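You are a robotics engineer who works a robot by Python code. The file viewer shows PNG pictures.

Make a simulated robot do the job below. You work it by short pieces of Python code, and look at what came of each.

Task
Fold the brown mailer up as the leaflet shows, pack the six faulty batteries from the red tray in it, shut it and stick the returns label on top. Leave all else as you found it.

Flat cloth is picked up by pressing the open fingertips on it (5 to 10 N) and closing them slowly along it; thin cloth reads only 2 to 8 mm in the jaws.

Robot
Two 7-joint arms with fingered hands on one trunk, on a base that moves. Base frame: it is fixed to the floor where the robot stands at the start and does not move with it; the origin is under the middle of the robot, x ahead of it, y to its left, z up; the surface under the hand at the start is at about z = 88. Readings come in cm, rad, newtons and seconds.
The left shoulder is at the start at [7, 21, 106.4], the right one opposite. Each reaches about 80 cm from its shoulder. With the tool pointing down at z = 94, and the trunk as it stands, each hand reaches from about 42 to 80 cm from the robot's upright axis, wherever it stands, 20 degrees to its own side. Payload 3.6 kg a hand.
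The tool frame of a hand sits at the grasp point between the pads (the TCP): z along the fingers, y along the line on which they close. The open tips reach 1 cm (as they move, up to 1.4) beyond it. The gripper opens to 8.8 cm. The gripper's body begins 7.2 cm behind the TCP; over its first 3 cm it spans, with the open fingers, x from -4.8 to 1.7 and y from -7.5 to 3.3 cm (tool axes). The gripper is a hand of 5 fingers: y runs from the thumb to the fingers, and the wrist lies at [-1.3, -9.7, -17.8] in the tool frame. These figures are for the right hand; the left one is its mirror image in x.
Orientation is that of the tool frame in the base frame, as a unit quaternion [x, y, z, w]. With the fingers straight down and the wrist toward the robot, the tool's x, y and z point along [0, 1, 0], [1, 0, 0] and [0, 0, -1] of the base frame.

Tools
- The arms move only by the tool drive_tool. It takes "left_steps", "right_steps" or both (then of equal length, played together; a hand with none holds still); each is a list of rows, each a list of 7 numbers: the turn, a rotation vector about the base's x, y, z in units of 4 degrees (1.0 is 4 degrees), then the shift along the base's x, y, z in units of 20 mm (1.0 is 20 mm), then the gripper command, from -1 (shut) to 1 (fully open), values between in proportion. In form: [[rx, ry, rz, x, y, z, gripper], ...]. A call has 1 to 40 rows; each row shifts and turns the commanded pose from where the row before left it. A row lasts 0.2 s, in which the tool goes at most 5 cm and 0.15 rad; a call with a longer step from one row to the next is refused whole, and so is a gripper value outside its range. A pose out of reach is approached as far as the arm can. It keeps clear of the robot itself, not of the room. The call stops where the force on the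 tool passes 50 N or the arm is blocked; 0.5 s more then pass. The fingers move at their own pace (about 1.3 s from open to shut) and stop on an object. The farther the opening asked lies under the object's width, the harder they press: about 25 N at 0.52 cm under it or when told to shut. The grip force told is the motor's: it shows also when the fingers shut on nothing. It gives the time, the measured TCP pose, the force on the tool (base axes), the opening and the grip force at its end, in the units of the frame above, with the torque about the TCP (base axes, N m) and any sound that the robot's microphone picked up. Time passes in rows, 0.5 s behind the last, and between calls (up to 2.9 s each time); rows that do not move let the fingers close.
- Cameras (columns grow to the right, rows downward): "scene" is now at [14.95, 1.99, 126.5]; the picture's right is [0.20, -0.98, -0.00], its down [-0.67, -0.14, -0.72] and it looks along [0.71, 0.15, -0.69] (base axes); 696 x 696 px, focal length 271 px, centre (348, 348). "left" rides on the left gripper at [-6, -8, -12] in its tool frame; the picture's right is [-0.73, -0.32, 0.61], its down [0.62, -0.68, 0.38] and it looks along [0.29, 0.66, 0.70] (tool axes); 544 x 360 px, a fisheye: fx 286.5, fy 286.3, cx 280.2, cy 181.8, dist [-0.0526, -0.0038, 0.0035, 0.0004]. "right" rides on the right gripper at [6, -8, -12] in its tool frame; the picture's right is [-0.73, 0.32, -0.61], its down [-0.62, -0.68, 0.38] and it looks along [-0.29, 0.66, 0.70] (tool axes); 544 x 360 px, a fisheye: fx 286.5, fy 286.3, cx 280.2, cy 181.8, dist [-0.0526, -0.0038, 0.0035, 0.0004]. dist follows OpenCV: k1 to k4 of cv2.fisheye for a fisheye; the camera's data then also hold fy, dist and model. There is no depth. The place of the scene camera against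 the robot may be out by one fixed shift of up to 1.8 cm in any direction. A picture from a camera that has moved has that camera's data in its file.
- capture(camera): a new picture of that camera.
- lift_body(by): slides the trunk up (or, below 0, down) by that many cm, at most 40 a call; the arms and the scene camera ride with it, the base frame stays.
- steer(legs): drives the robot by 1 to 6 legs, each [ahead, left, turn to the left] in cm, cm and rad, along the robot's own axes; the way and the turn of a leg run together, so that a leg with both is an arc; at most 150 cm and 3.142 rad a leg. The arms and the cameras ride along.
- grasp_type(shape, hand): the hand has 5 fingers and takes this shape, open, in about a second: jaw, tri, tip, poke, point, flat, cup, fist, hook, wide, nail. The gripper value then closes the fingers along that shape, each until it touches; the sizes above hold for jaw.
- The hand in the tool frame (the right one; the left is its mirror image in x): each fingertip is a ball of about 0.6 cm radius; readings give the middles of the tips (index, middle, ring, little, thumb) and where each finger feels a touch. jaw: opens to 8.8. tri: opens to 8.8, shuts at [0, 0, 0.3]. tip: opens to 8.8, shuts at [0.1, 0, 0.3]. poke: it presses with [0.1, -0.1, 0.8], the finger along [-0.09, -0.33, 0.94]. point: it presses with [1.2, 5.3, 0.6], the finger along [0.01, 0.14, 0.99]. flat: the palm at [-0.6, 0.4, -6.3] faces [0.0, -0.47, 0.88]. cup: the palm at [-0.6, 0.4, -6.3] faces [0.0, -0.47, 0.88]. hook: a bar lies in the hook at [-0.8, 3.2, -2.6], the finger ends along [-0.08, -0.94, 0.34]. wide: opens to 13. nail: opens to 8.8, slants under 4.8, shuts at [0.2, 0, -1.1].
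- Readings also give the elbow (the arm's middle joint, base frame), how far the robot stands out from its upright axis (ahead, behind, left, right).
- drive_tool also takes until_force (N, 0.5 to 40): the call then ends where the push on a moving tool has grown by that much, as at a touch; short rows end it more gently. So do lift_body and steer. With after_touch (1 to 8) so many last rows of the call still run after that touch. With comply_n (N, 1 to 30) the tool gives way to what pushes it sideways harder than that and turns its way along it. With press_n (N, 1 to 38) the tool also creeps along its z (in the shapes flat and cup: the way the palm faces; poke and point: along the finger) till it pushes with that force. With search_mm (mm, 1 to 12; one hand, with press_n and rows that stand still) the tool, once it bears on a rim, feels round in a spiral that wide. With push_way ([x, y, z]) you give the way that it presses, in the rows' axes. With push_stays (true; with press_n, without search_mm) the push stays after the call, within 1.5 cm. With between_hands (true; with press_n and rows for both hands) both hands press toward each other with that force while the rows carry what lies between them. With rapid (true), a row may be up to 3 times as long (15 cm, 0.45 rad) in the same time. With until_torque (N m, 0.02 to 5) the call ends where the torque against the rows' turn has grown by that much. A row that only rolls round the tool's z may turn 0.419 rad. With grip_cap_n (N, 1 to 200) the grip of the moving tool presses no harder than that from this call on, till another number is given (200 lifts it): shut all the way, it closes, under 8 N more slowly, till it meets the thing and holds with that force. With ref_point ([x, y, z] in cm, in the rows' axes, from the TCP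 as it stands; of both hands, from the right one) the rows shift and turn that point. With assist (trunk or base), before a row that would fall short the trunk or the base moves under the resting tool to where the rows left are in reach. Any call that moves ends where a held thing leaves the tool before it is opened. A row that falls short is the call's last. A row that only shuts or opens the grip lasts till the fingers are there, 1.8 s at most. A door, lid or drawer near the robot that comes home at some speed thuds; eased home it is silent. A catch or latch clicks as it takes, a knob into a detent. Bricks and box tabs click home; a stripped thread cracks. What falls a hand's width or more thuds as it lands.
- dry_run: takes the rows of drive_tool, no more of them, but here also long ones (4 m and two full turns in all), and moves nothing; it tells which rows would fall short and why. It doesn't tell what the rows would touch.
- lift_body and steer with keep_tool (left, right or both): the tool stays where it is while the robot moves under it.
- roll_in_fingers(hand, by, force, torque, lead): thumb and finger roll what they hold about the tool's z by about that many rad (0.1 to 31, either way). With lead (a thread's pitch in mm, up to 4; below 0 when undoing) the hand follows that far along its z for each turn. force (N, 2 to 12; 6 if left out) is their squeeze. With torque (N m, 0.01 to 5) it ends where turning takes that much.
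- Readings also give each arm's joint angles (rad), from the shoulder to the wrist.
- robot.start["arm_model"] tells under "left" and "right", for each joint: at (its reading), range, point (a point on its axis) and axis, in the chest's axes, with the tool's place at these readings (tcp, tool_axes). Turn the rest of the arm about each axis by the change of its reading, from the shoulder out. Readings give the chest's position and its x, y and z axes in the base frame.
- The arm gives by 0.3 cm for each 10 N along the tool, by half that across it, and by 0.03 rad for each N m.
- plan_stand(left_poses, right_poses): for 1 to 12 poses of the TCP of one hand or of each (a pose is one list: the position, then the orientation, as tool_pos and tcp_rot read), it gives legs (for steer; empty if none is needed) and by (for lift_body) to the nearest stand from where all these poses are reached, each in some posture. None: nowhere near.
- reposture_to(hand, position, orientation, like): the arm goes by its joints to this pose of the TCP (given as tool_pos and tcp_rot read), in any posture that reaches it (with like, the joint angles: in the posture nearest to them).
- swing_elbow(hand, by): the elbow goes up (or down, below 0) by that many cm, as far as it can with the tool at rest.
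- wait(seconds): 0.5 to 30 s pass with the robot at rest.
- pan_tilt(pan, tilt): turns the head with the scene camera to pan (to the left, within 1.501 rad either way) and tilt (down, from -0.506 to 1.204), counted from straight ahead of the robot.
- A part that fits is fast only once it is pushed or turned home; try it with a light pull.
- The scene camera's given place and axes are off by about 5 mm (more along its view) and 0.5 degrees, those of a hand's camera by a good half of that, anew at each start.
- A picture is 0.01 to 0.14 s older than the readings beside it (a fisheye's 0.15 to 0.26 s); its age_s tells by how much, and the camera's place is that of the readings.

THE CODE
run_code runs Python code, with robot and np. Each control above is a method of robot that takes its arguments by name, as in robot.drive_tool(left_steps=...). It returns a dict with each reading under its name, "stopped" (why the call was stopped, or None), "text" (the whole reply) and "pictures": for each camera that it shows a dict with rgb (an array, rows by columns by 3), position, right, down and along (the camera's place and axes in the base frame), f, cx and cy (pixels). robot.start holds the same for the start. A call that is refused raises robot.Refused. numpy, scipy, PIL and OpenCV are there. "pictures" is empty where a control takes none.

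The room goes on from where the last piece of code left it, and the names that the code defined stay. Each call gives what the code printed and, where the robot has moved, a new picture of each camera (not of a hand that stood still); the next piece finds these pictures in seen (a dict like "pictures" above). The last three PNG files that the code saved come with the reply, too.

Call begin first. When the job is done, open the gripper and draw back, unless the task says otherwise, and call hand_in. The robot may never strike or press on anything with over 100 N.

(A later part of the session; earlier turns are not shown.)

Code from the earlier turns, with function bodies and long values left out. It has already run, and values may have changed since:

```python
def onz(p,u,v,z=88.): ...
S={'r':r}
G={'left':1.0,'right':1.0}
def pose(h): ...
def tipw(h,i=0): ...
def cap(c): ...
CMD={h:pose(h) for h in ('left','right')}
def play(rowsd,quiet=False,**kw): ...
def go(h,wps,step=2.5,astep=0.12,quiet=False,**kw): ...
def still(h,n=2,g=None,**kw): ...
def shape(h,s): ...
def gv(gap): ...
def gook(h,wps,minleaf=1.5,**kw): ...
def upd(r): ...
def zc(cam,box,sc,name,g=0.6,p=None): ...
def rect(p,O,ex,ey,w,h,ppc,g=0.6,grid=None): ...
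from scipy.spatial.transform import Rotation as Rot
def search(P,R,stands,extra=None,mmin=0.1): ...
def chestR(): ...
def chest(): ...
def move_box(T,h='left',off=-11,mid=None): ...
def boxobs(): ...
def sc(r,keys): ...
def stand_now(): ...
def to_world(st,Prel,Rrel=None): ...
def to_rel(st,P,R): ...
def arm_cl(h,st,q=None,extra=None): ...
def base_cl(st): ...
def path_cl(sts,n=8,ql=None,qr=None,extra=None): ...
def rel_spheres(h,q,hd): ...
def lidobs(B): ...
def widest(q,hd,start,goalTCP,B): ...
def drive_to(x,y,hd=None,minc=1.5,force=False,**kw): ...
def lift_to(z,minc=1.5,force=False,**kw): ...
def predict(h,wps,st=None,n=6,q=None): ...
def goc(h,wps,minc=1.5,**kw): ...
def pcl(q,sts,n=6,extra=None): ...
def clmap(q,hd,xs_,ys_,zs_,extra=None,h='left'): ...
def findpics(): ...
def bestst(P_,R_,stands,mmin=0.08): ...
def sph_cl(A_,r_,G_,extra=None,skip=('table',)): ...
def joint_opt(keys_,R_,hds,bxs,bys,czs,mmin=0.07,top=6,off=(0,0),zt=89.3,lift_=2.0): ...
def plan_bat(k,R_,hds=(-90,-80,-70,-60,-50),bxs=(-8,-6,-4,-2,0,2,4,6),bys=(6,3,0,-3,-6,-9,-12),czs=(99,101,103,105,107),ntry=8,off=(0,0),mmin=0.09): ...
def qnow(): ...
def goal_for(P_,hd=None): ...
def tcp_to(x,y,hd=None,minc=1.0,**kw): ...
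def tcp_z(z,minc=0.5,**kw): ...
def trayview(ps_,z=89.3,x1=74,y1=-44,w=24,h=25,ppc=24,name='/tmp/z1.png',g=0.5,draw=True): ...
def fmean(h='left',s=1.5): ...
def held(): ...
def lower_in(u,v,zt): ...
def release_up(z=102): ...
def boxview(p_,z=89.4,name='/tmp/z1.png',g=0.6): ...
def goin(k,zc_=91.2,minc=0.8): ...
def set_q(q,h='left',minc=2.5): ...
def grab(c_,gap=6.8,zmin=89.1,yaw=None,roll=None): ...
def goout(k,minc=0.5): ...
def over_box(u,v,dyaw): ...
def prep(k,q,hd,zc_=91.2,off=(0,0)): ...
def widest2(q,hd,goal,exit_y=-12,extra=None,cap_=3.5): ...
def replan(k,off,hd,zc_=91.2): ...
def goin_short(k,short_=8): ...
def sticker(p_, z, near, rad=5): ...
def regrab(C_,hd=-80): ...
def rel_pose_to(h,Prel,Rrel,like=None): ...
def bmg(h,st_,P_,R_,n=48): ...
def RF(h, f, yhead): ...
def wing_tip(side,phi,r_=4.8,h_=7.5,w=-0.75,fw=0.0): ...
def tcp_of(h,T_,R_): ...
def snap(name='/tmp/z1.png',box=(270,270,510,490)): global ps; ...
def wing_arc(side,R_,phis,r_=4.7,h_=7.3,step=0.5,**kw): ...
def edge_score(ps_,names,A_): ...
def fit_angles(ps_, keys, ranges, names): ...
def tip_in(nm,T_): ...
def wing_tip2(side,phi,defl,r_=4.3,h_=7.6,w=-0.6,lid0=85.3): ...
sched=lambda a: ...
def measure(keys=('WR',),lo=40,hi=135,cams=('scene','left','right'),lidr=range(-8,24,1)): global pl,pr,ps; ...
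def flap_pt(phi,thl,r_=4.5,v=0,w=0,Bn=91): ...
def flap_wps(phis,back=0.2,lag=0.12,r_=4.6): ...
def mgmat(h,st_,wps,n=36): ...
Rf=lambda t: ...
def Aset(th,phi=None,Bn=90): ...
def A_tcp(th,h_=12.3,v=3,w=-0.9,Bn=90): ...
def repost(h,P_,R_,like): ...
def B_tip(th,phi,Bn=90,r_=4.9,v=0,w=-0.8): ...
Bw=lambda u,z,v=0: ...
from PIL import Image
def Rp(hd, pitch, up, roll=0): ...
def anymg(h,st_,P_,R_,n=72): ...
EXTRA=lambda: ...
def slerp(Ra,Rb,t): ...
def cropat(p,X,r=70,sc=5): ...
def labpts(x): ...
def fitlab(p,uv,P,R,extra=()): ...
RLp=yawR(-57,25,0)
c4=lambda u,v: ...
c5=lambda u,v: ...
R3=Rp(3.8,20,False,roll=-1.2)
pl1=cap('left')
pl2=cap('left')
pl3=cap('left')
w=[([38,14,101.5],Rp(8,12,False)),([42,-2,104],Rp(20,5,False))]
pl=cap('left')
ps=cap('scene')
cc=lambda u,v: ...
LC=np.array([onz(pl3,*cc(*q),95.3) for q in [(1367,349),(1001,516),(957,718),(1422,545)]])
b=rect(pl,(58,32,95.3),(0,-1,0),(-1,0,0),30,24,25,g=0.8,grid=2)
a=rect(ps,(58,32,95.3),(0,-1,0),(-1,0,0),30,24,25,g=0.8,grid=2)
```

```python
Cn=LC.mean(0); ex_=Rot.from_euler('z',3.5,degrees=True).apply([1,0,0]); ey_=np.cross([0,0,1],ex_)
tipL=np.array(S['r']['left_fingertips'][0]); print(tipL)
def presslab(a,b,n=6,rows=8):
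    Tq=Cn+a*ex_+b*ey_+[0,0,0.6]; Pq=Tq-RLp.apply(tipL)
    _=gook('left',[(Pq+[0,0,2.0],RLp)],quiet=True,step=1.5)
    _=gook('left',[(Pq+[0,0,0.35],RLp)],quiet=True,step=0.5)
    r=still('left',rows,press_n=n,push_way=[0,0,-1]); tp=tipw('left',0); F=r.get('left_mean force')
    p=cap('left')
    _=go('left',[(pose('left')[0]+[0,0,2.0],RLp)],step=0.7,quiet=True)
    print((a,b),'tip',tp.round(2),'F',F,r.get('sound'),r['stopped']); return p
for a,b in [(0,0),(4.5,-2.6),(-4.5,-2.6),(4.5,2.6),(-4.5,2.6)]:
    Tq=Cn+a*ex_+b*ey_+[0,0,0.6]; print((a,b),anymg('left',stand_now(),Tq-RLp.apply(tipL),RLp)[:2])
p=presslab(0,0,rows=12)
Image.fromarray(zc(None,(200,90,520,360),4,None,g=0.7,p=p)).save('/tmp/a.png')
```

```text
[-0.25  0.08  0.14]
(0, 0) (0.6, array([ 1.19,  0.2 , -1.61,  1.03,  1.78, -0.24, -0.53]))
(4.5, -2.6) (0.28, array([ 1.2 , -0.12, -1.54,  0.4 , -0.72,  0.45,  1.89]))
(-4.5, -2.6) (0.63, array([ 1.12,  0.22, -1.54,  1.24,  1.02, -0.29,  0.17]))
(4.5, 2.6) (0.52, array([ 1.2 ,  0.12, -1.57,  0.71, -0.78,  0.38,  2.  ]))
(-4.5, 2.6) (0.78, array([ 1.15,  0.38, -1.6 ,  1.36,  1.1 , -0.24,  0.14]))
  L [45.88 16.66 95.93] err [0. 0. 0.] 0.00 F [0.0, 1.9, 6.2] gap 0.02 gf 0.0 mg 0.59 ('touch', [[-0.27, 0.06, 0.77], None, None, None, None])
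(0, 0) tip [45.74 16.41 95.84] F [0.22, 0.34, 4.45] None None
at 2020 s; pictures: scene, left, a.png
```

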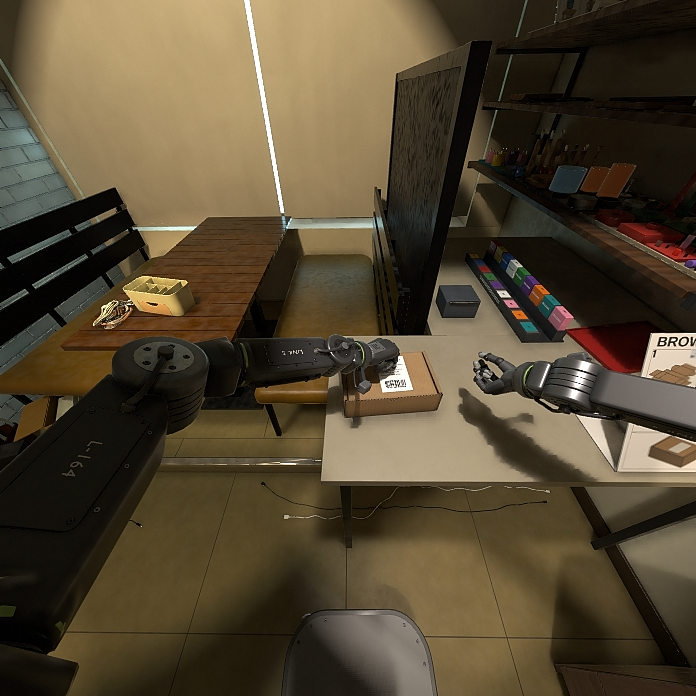

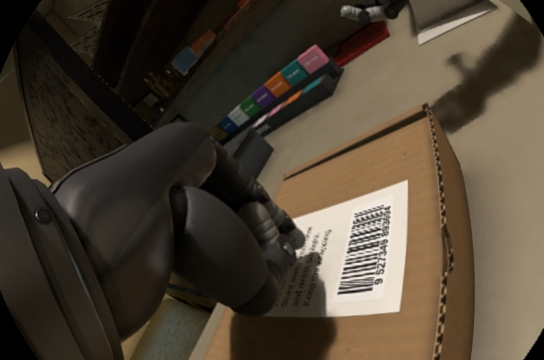

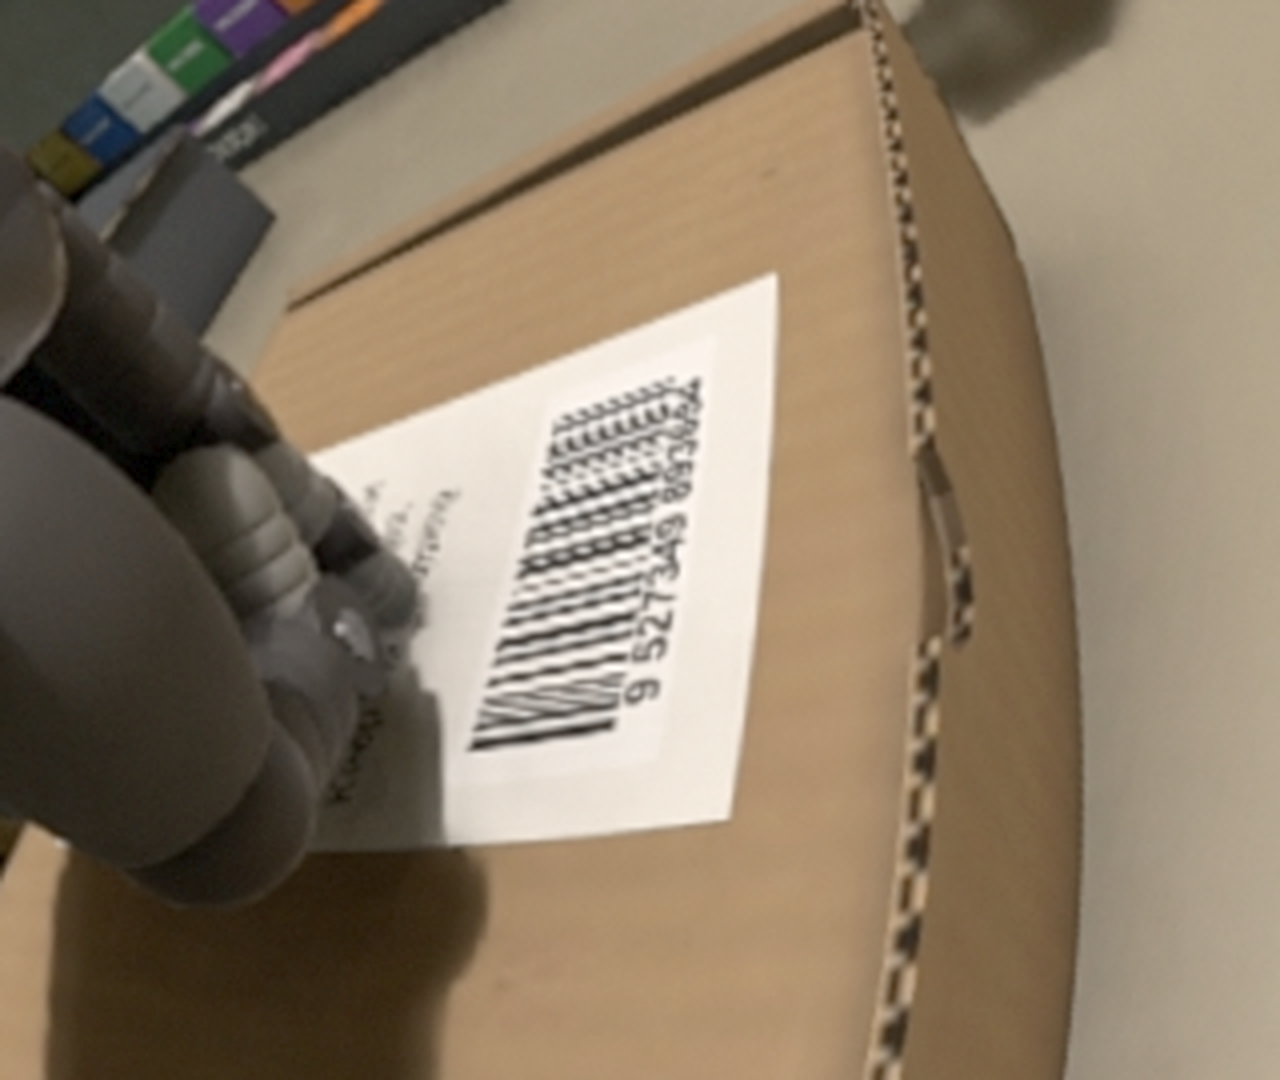

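```python
for a,b in [(4.5,2.6),(4.5,0),(4.5,-2.6),(0,-2.6),(-4.5,-2.6),(-4.5,0),(-4.5,2.6),(0,2.6)]:
    p=presslab(a,b,n=7,rows=11)
pl=cap('left'); ps=cap('scene')
Image.fromarray(zc(None,(200,90,520,360),4,None,g=0.7,p=pl)).save('/tmp/a.png')
```

```text
L [50.44 19.59 96.06] err [0. 0. 0.] 0.00 F [0.0, 0.0, 8.0] gap 0.02 gf 0.0 mg 0.54 ('touch', [[-0.44, 0.32, 0.9], None, None, None, None])
(4.5, 2.6) tip [50.4  19.3  95.83] F [-0.91, 0.58, 6.47] None None
  L [50.43 17.01 95.99] err [0. 0. 0.] 0.00 F [-1.7, 1.4, 6.0] gap 0.02 gf 0.1 mg 0.45 ('touch', [[-0.41, 0.2, 0.87], None, None, None, None])
(4.5, 0) tip [50.32 16.8  95.71] F [-1.04, 1.04, 6.13] None None
  L [50.57 14.3  95.98] err [0. 0. 0.] 0.00 F [-1.4, 1.7, 7.3] gap 0.02 gf 0.1 mg 0.35 ('touch', [[-0.31, 0.48, 0.92], None, None, None, None])
(4.5, -2.6) tip [50.58 13.91 95.87] F [-1.26, 0.92, 6.4] None None
  L [46.16 14.14 95.77] err [0. 0. 0.] 0.00 F [-1.0, 0.3, 6.7] gap 0.02 gf 0.1 mg 0.51 ('touch', [[-0.25, 0.1, 0.69], None, None, None, None])
(0, -2.6) tip [46.05 13.97 95.62] F [-0.29, 0.23, 5.93] None None
  L [41.68 13.59 95.66] err [0. 0. 0.] 0.00 F [0.2, -1.1, 5.9] gap 0.02 gf 0.0 mg 0.48 ('touch', [[-0.27, 0.2, 0.85], None, None, None, None])
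(-4.5, -2.6) tip [41.53 13.43 95.5 ] F [-0.69, -0.03, 5.88] None None
  L [41.39 16.58 95.77] err [0. 0. 0.] 0.00 F [-1.7, 0.8, 6.8] gap 0.02 gf 0.1 mg 0.52 ('touch', [[-0.43, 0.51, 0.88], None, None, None, None])
(-4.5, 0) tip [41.39 16.18 95.62] F [-1.56, 0.85, 5.55] None None
  L [41.37 18.94 95.81] err [0. 0. 0.] 0.00 F [-1.0, 1.5, 6.9] gap 0.02 gf 0.1 mg 0.54 ('touch', [[-0.26, 0.24, 0.84], None, None, None, None])
(-4.5, 2.6) tip [41.27 18.71 95.69] F [-0.54, 1.02, 6.03] None None
  L [45.88 19.29 95.83] err [0. 0. 0.] 0.00 F [-0.7, 2.3, 6.8] gap 0.02 gf 0.0 mg 0.62 ('touch', [[-0.34, 0.27, 0.88], None, None, None, None])
(0, 2.6) tip [45.78 19.06 95.58] F [-1.32, 1.02, 6.31] None None
at 2071 s; pictures: scene, left, a.png
```

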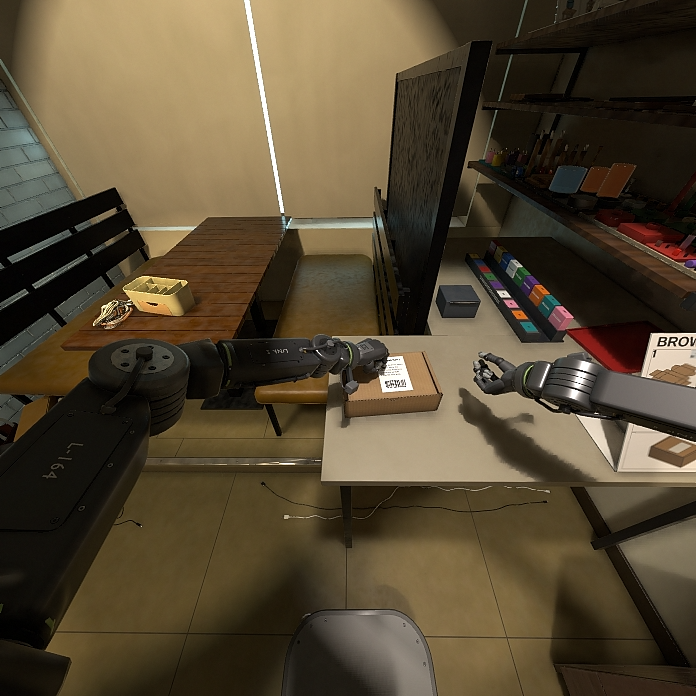

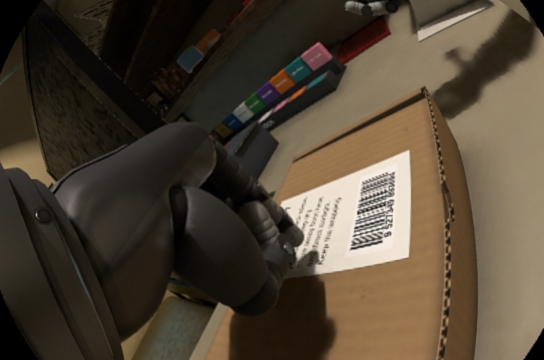

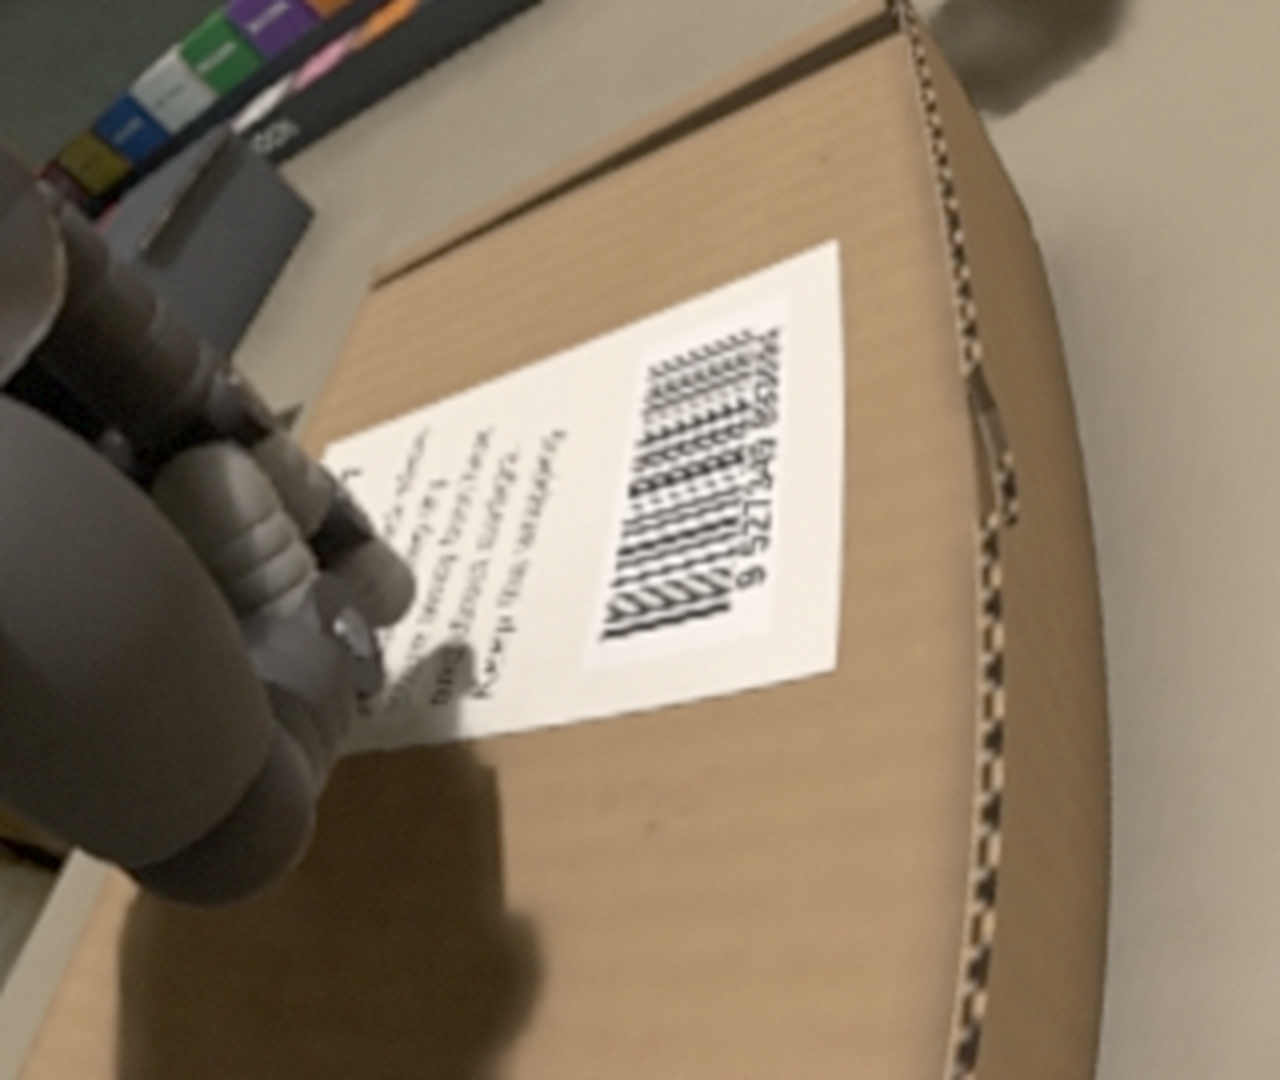

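```python
Pv=np.array([46,27,103.])
_=go('left',[(Pv,RLp)],step=1.5,quiet=True); _=still('left',2); pv0=cap('left')
Tq=Cn+0*ex_-1.0*ey_+[0,0,0.5]; Pq=Tq-RLp.apply(tipL)
_=gook('left',[(Pq+[0,0,2.0],RLp)],quiet=True,step=1.5)
_=gook('left',[(Pq+[0,0,0.3],RLp)],quiet=True,step=0.5)
r=still('left',8,press_n=2.5,push_way=[0,0,-1]); print(tipw('left',0).round(2))
r=play({'left':[[0,0,0,0,0.1,0,G['left']]]*8},press_n=2.5,push_way=[0,0,-1]); print(tipw('left',0).round(2))
_=go('left',[(pose('left')[0]+[0,0,2.0],RLp)],step=0.7,quiet=True)
_=go('left',[(Pv,RLp)],step=1.5,quiet=True); _=still('left',2); pv1=cap('left')
Image.fromarray(np.hstack([rect(p,(58,32,95.2),(0,-1,0),(-1,0,0),30,24,25,g=0.8,grid=2) for p in (pv0,pv1)])).save('/tmp/b.png')
```

```text
L [ 45.99  26.95 102.76] err [-0.01 -0.05 -0.24] 0.01 F [-0.2, 0.7, -0.2] gap 0.02 gf 0.1 mg 0.53 
  L [46.03 15.56 95.83] err [0. 0. 0.] 0.00 F [0.6, -0.3, 2.2] gap 0.02 gf 0.0 mg 0.55 ('touch', [[-0.13, -0.15, 0.62], None, None, None, None])
[45.83 15.37 95.6 ]
  L [46.03 17.16 95.81] err [0. 0. 0.] 0.00 F [-0.5, -0.9, 1.8] gap 0.02 gf 0.1 mg 0.60 ('touch', [[-0.17, -0.23, 0.57], None, None, None, None])
[45.83 16.97 95.58]
  L [ 46.14  27.03 103.08] err [0.14 0.03 0.08] 0.00 F [0.1, 0.4, -1.0] gap 0.02 gf 0.0 mg 0.52
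at 2085 s; pictures: scene, left, b.png
```

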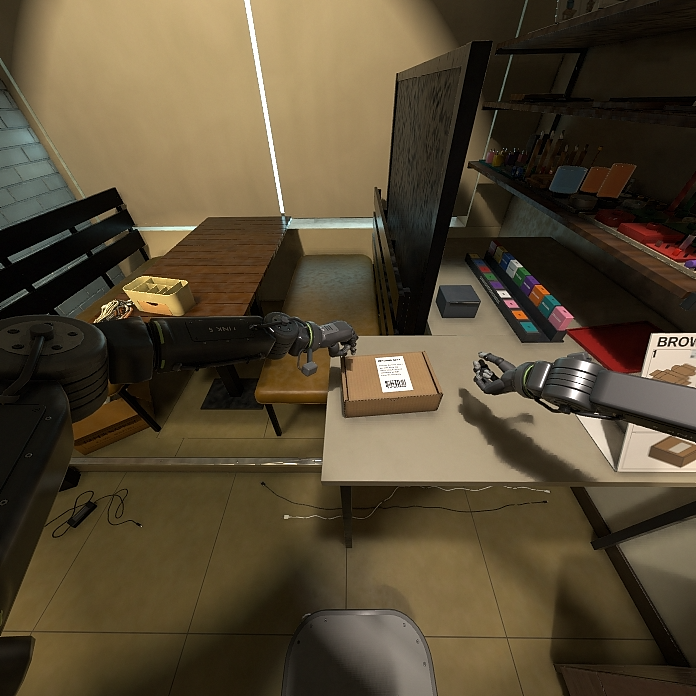

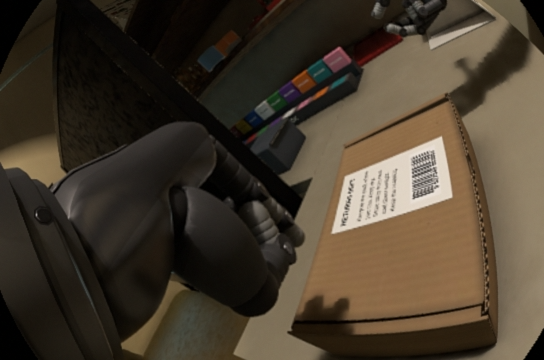

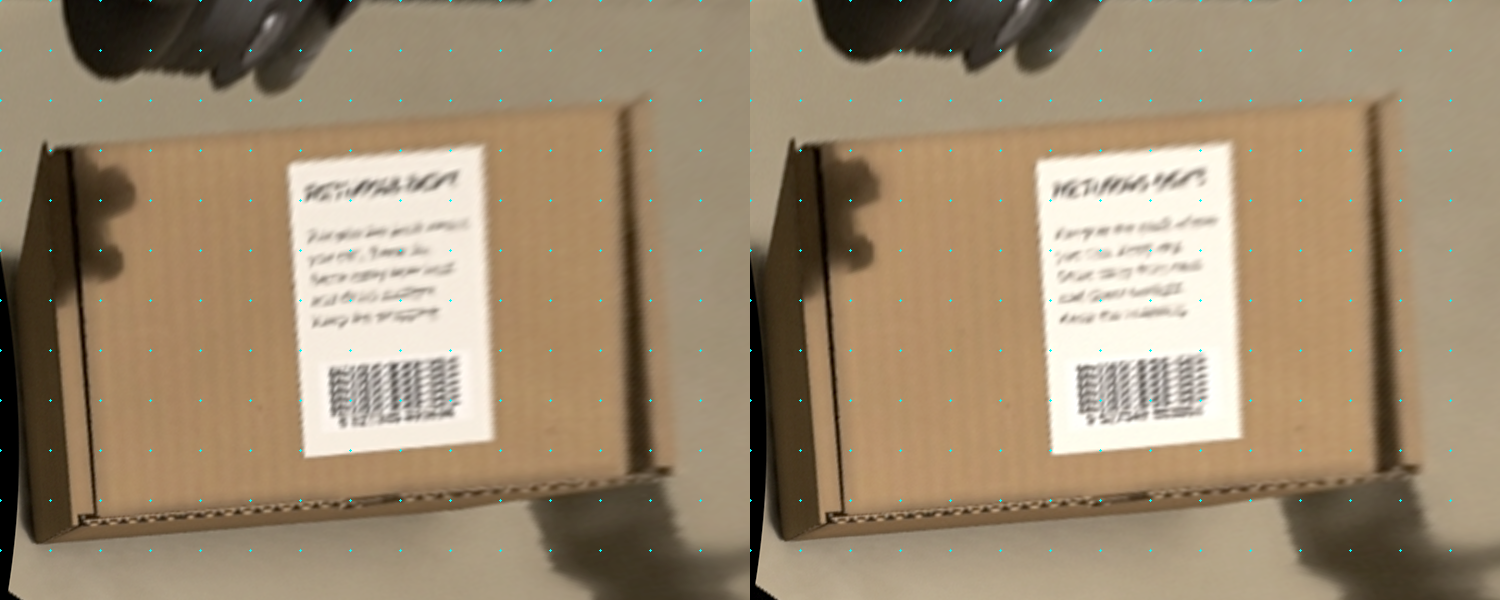

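```python
_=goc('left',[([38,42,112],RLp)])
Pr,Rr=pose('right'); print(predict('right',[(Pr+[-2,-5,8],Rr)]))
_=goc('right',[(Pr+[-2,-5,8],Rr)])
_=shape('left','jaw'); _=shape('right','jaw')
r=robot.wait(seconds=12); upd(r); print(r['left_finger_gap'],r['right_finger_gap'],r.get('sound'),r['left_wrist_force'],r['right_wrist_force'])
ps=cap('scene'); pl=cap('left')
r=robot.pan_tilt(pan=-0.55,tilt=0.7); upd(r); ps2=cap('scene')
r=robot.pan_tilt(pan=0,tilt=0.75); upd(r)
p0=robot.start['pictures']['scene']
Image.fromarray(np.hstack([((p['rgb']/255.)**0.7*255).astype(np.uint8) for p in (p0,ps2)])).save('/tmp/a.png')
Image.fromarray(zc(None,(310,270,510,440),6,None,g=0.8,p=ps)).save('/tmp/b.png')
Image.fromarray(np.hstack([rect(p,(100,0,88),(0,-1,0),(-1,0,0),85,80,8,g=0.55,grid=10) for p in (p0,ps2)])).save('/tmp/c.png')
```

```text
L [ 38.12  42.07 112.25] err [0.12 0.07 0.25] 0.01 F [0.1, 0.5, -0.2] gap 0.02 gf 0.1 mg 0.26 
   planned ((10.7, 'box'), 0.28, [8.0, 72.0, 134.0]) now (21.0, 'box') elbow [7.16, 71.85, 134.67]
[((7.9, 'box'), 0.54, [-2.0, -25.0, 129.0])]
  R [ 39.83  -6.99 112.28] err [-0.07 -0.06  0.07] 0.00 F [-0.9, 0.5, 0.6] gap 1.08 gf 0.0 mg 0.52 
   planned ((7.9, 'box'), 0.54, [-2.0, -25.0, 129.0]) now (13.7, 'leaf') elbow [-2.57, -24.91, 128.26]
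8.8 8.51 None [-0.5, 0.3, -0.8] [-0.3, -0.4, 0.4]
at 2106 s; pictures: scene, right, left, a.png, b.png, c.png
```

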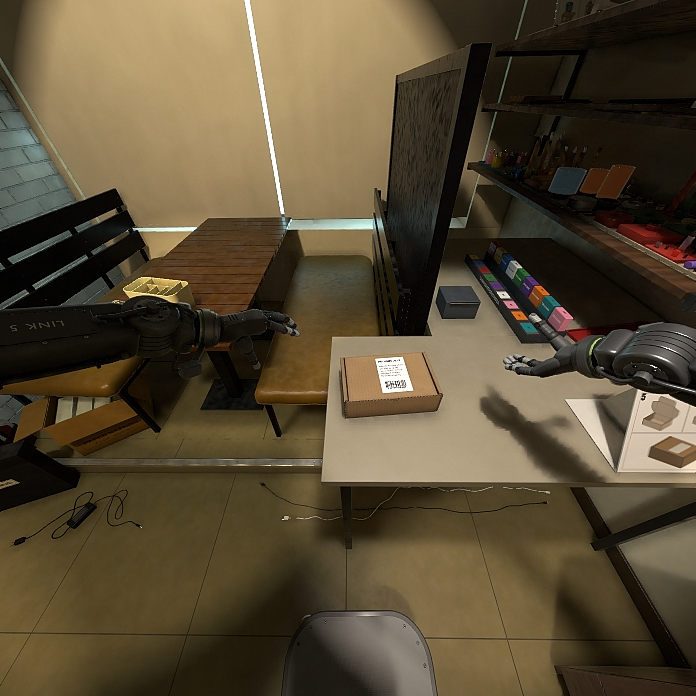

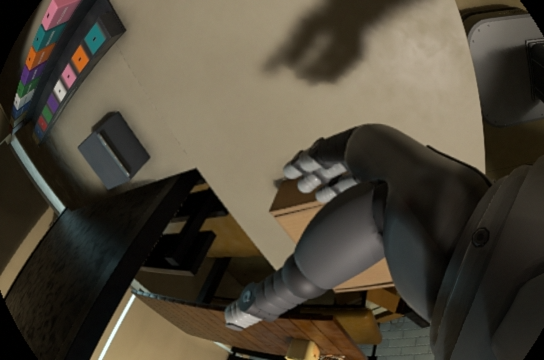

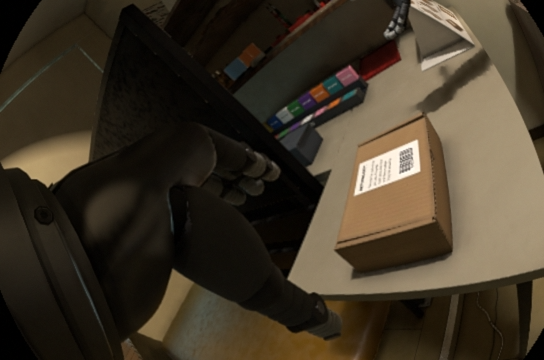

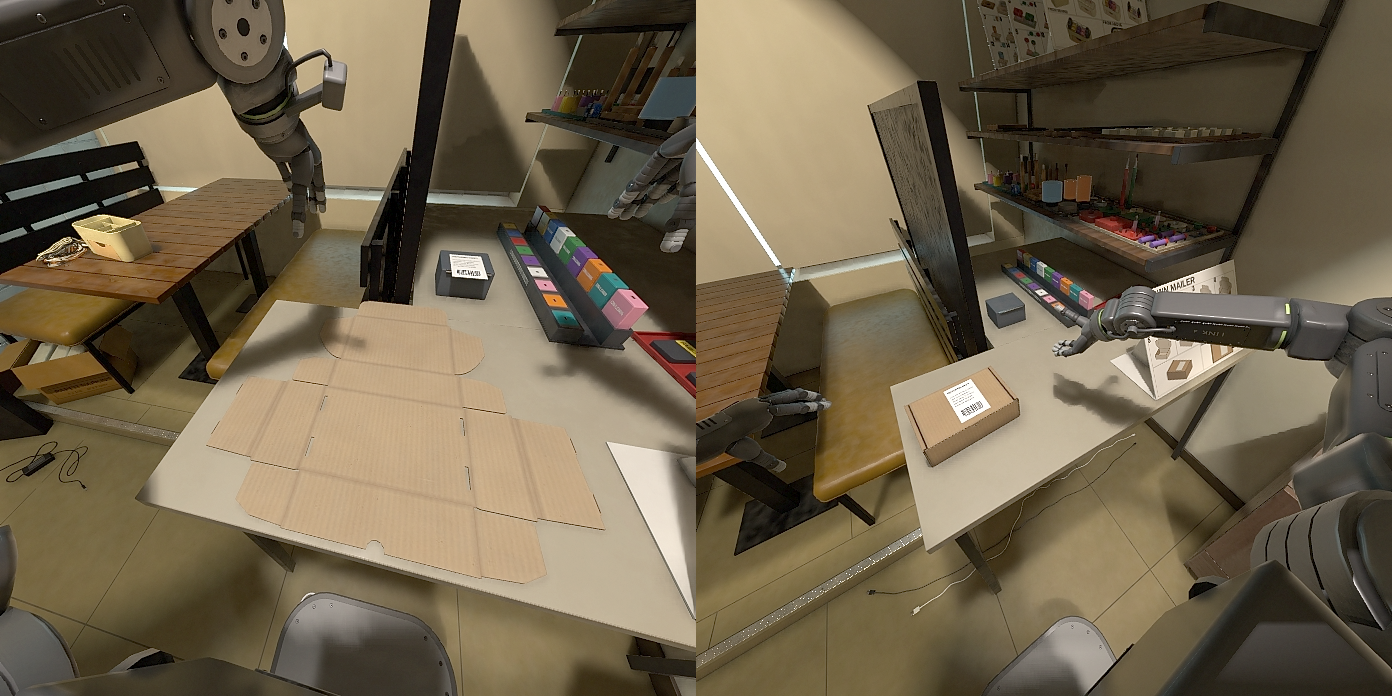

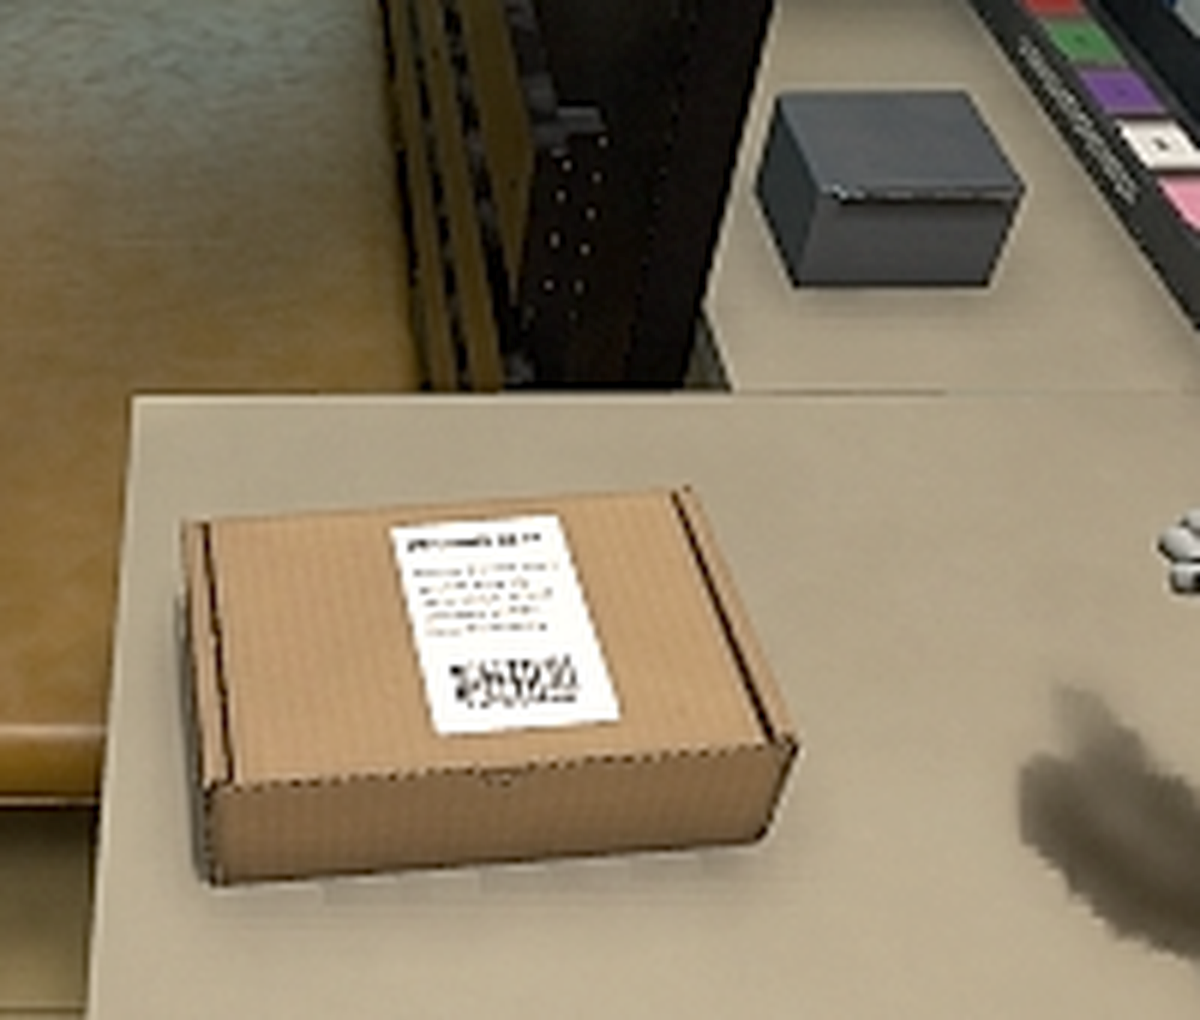

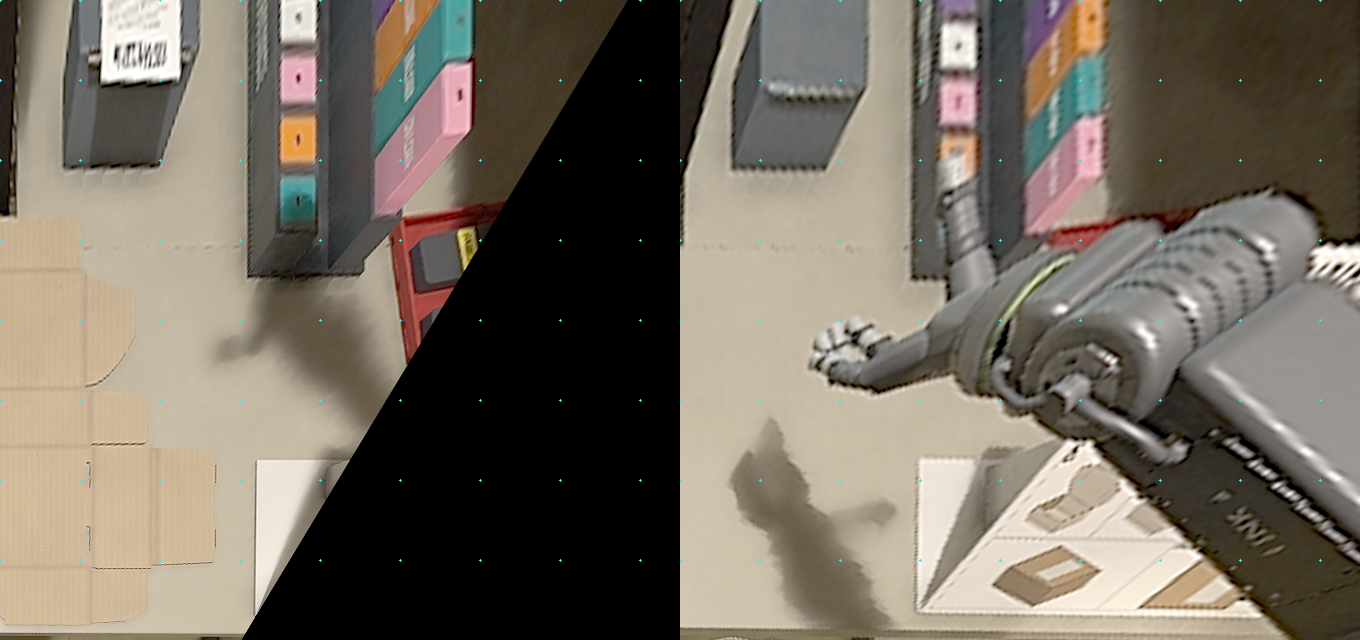

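Request:
hand_in()

```text
Handed in.
```

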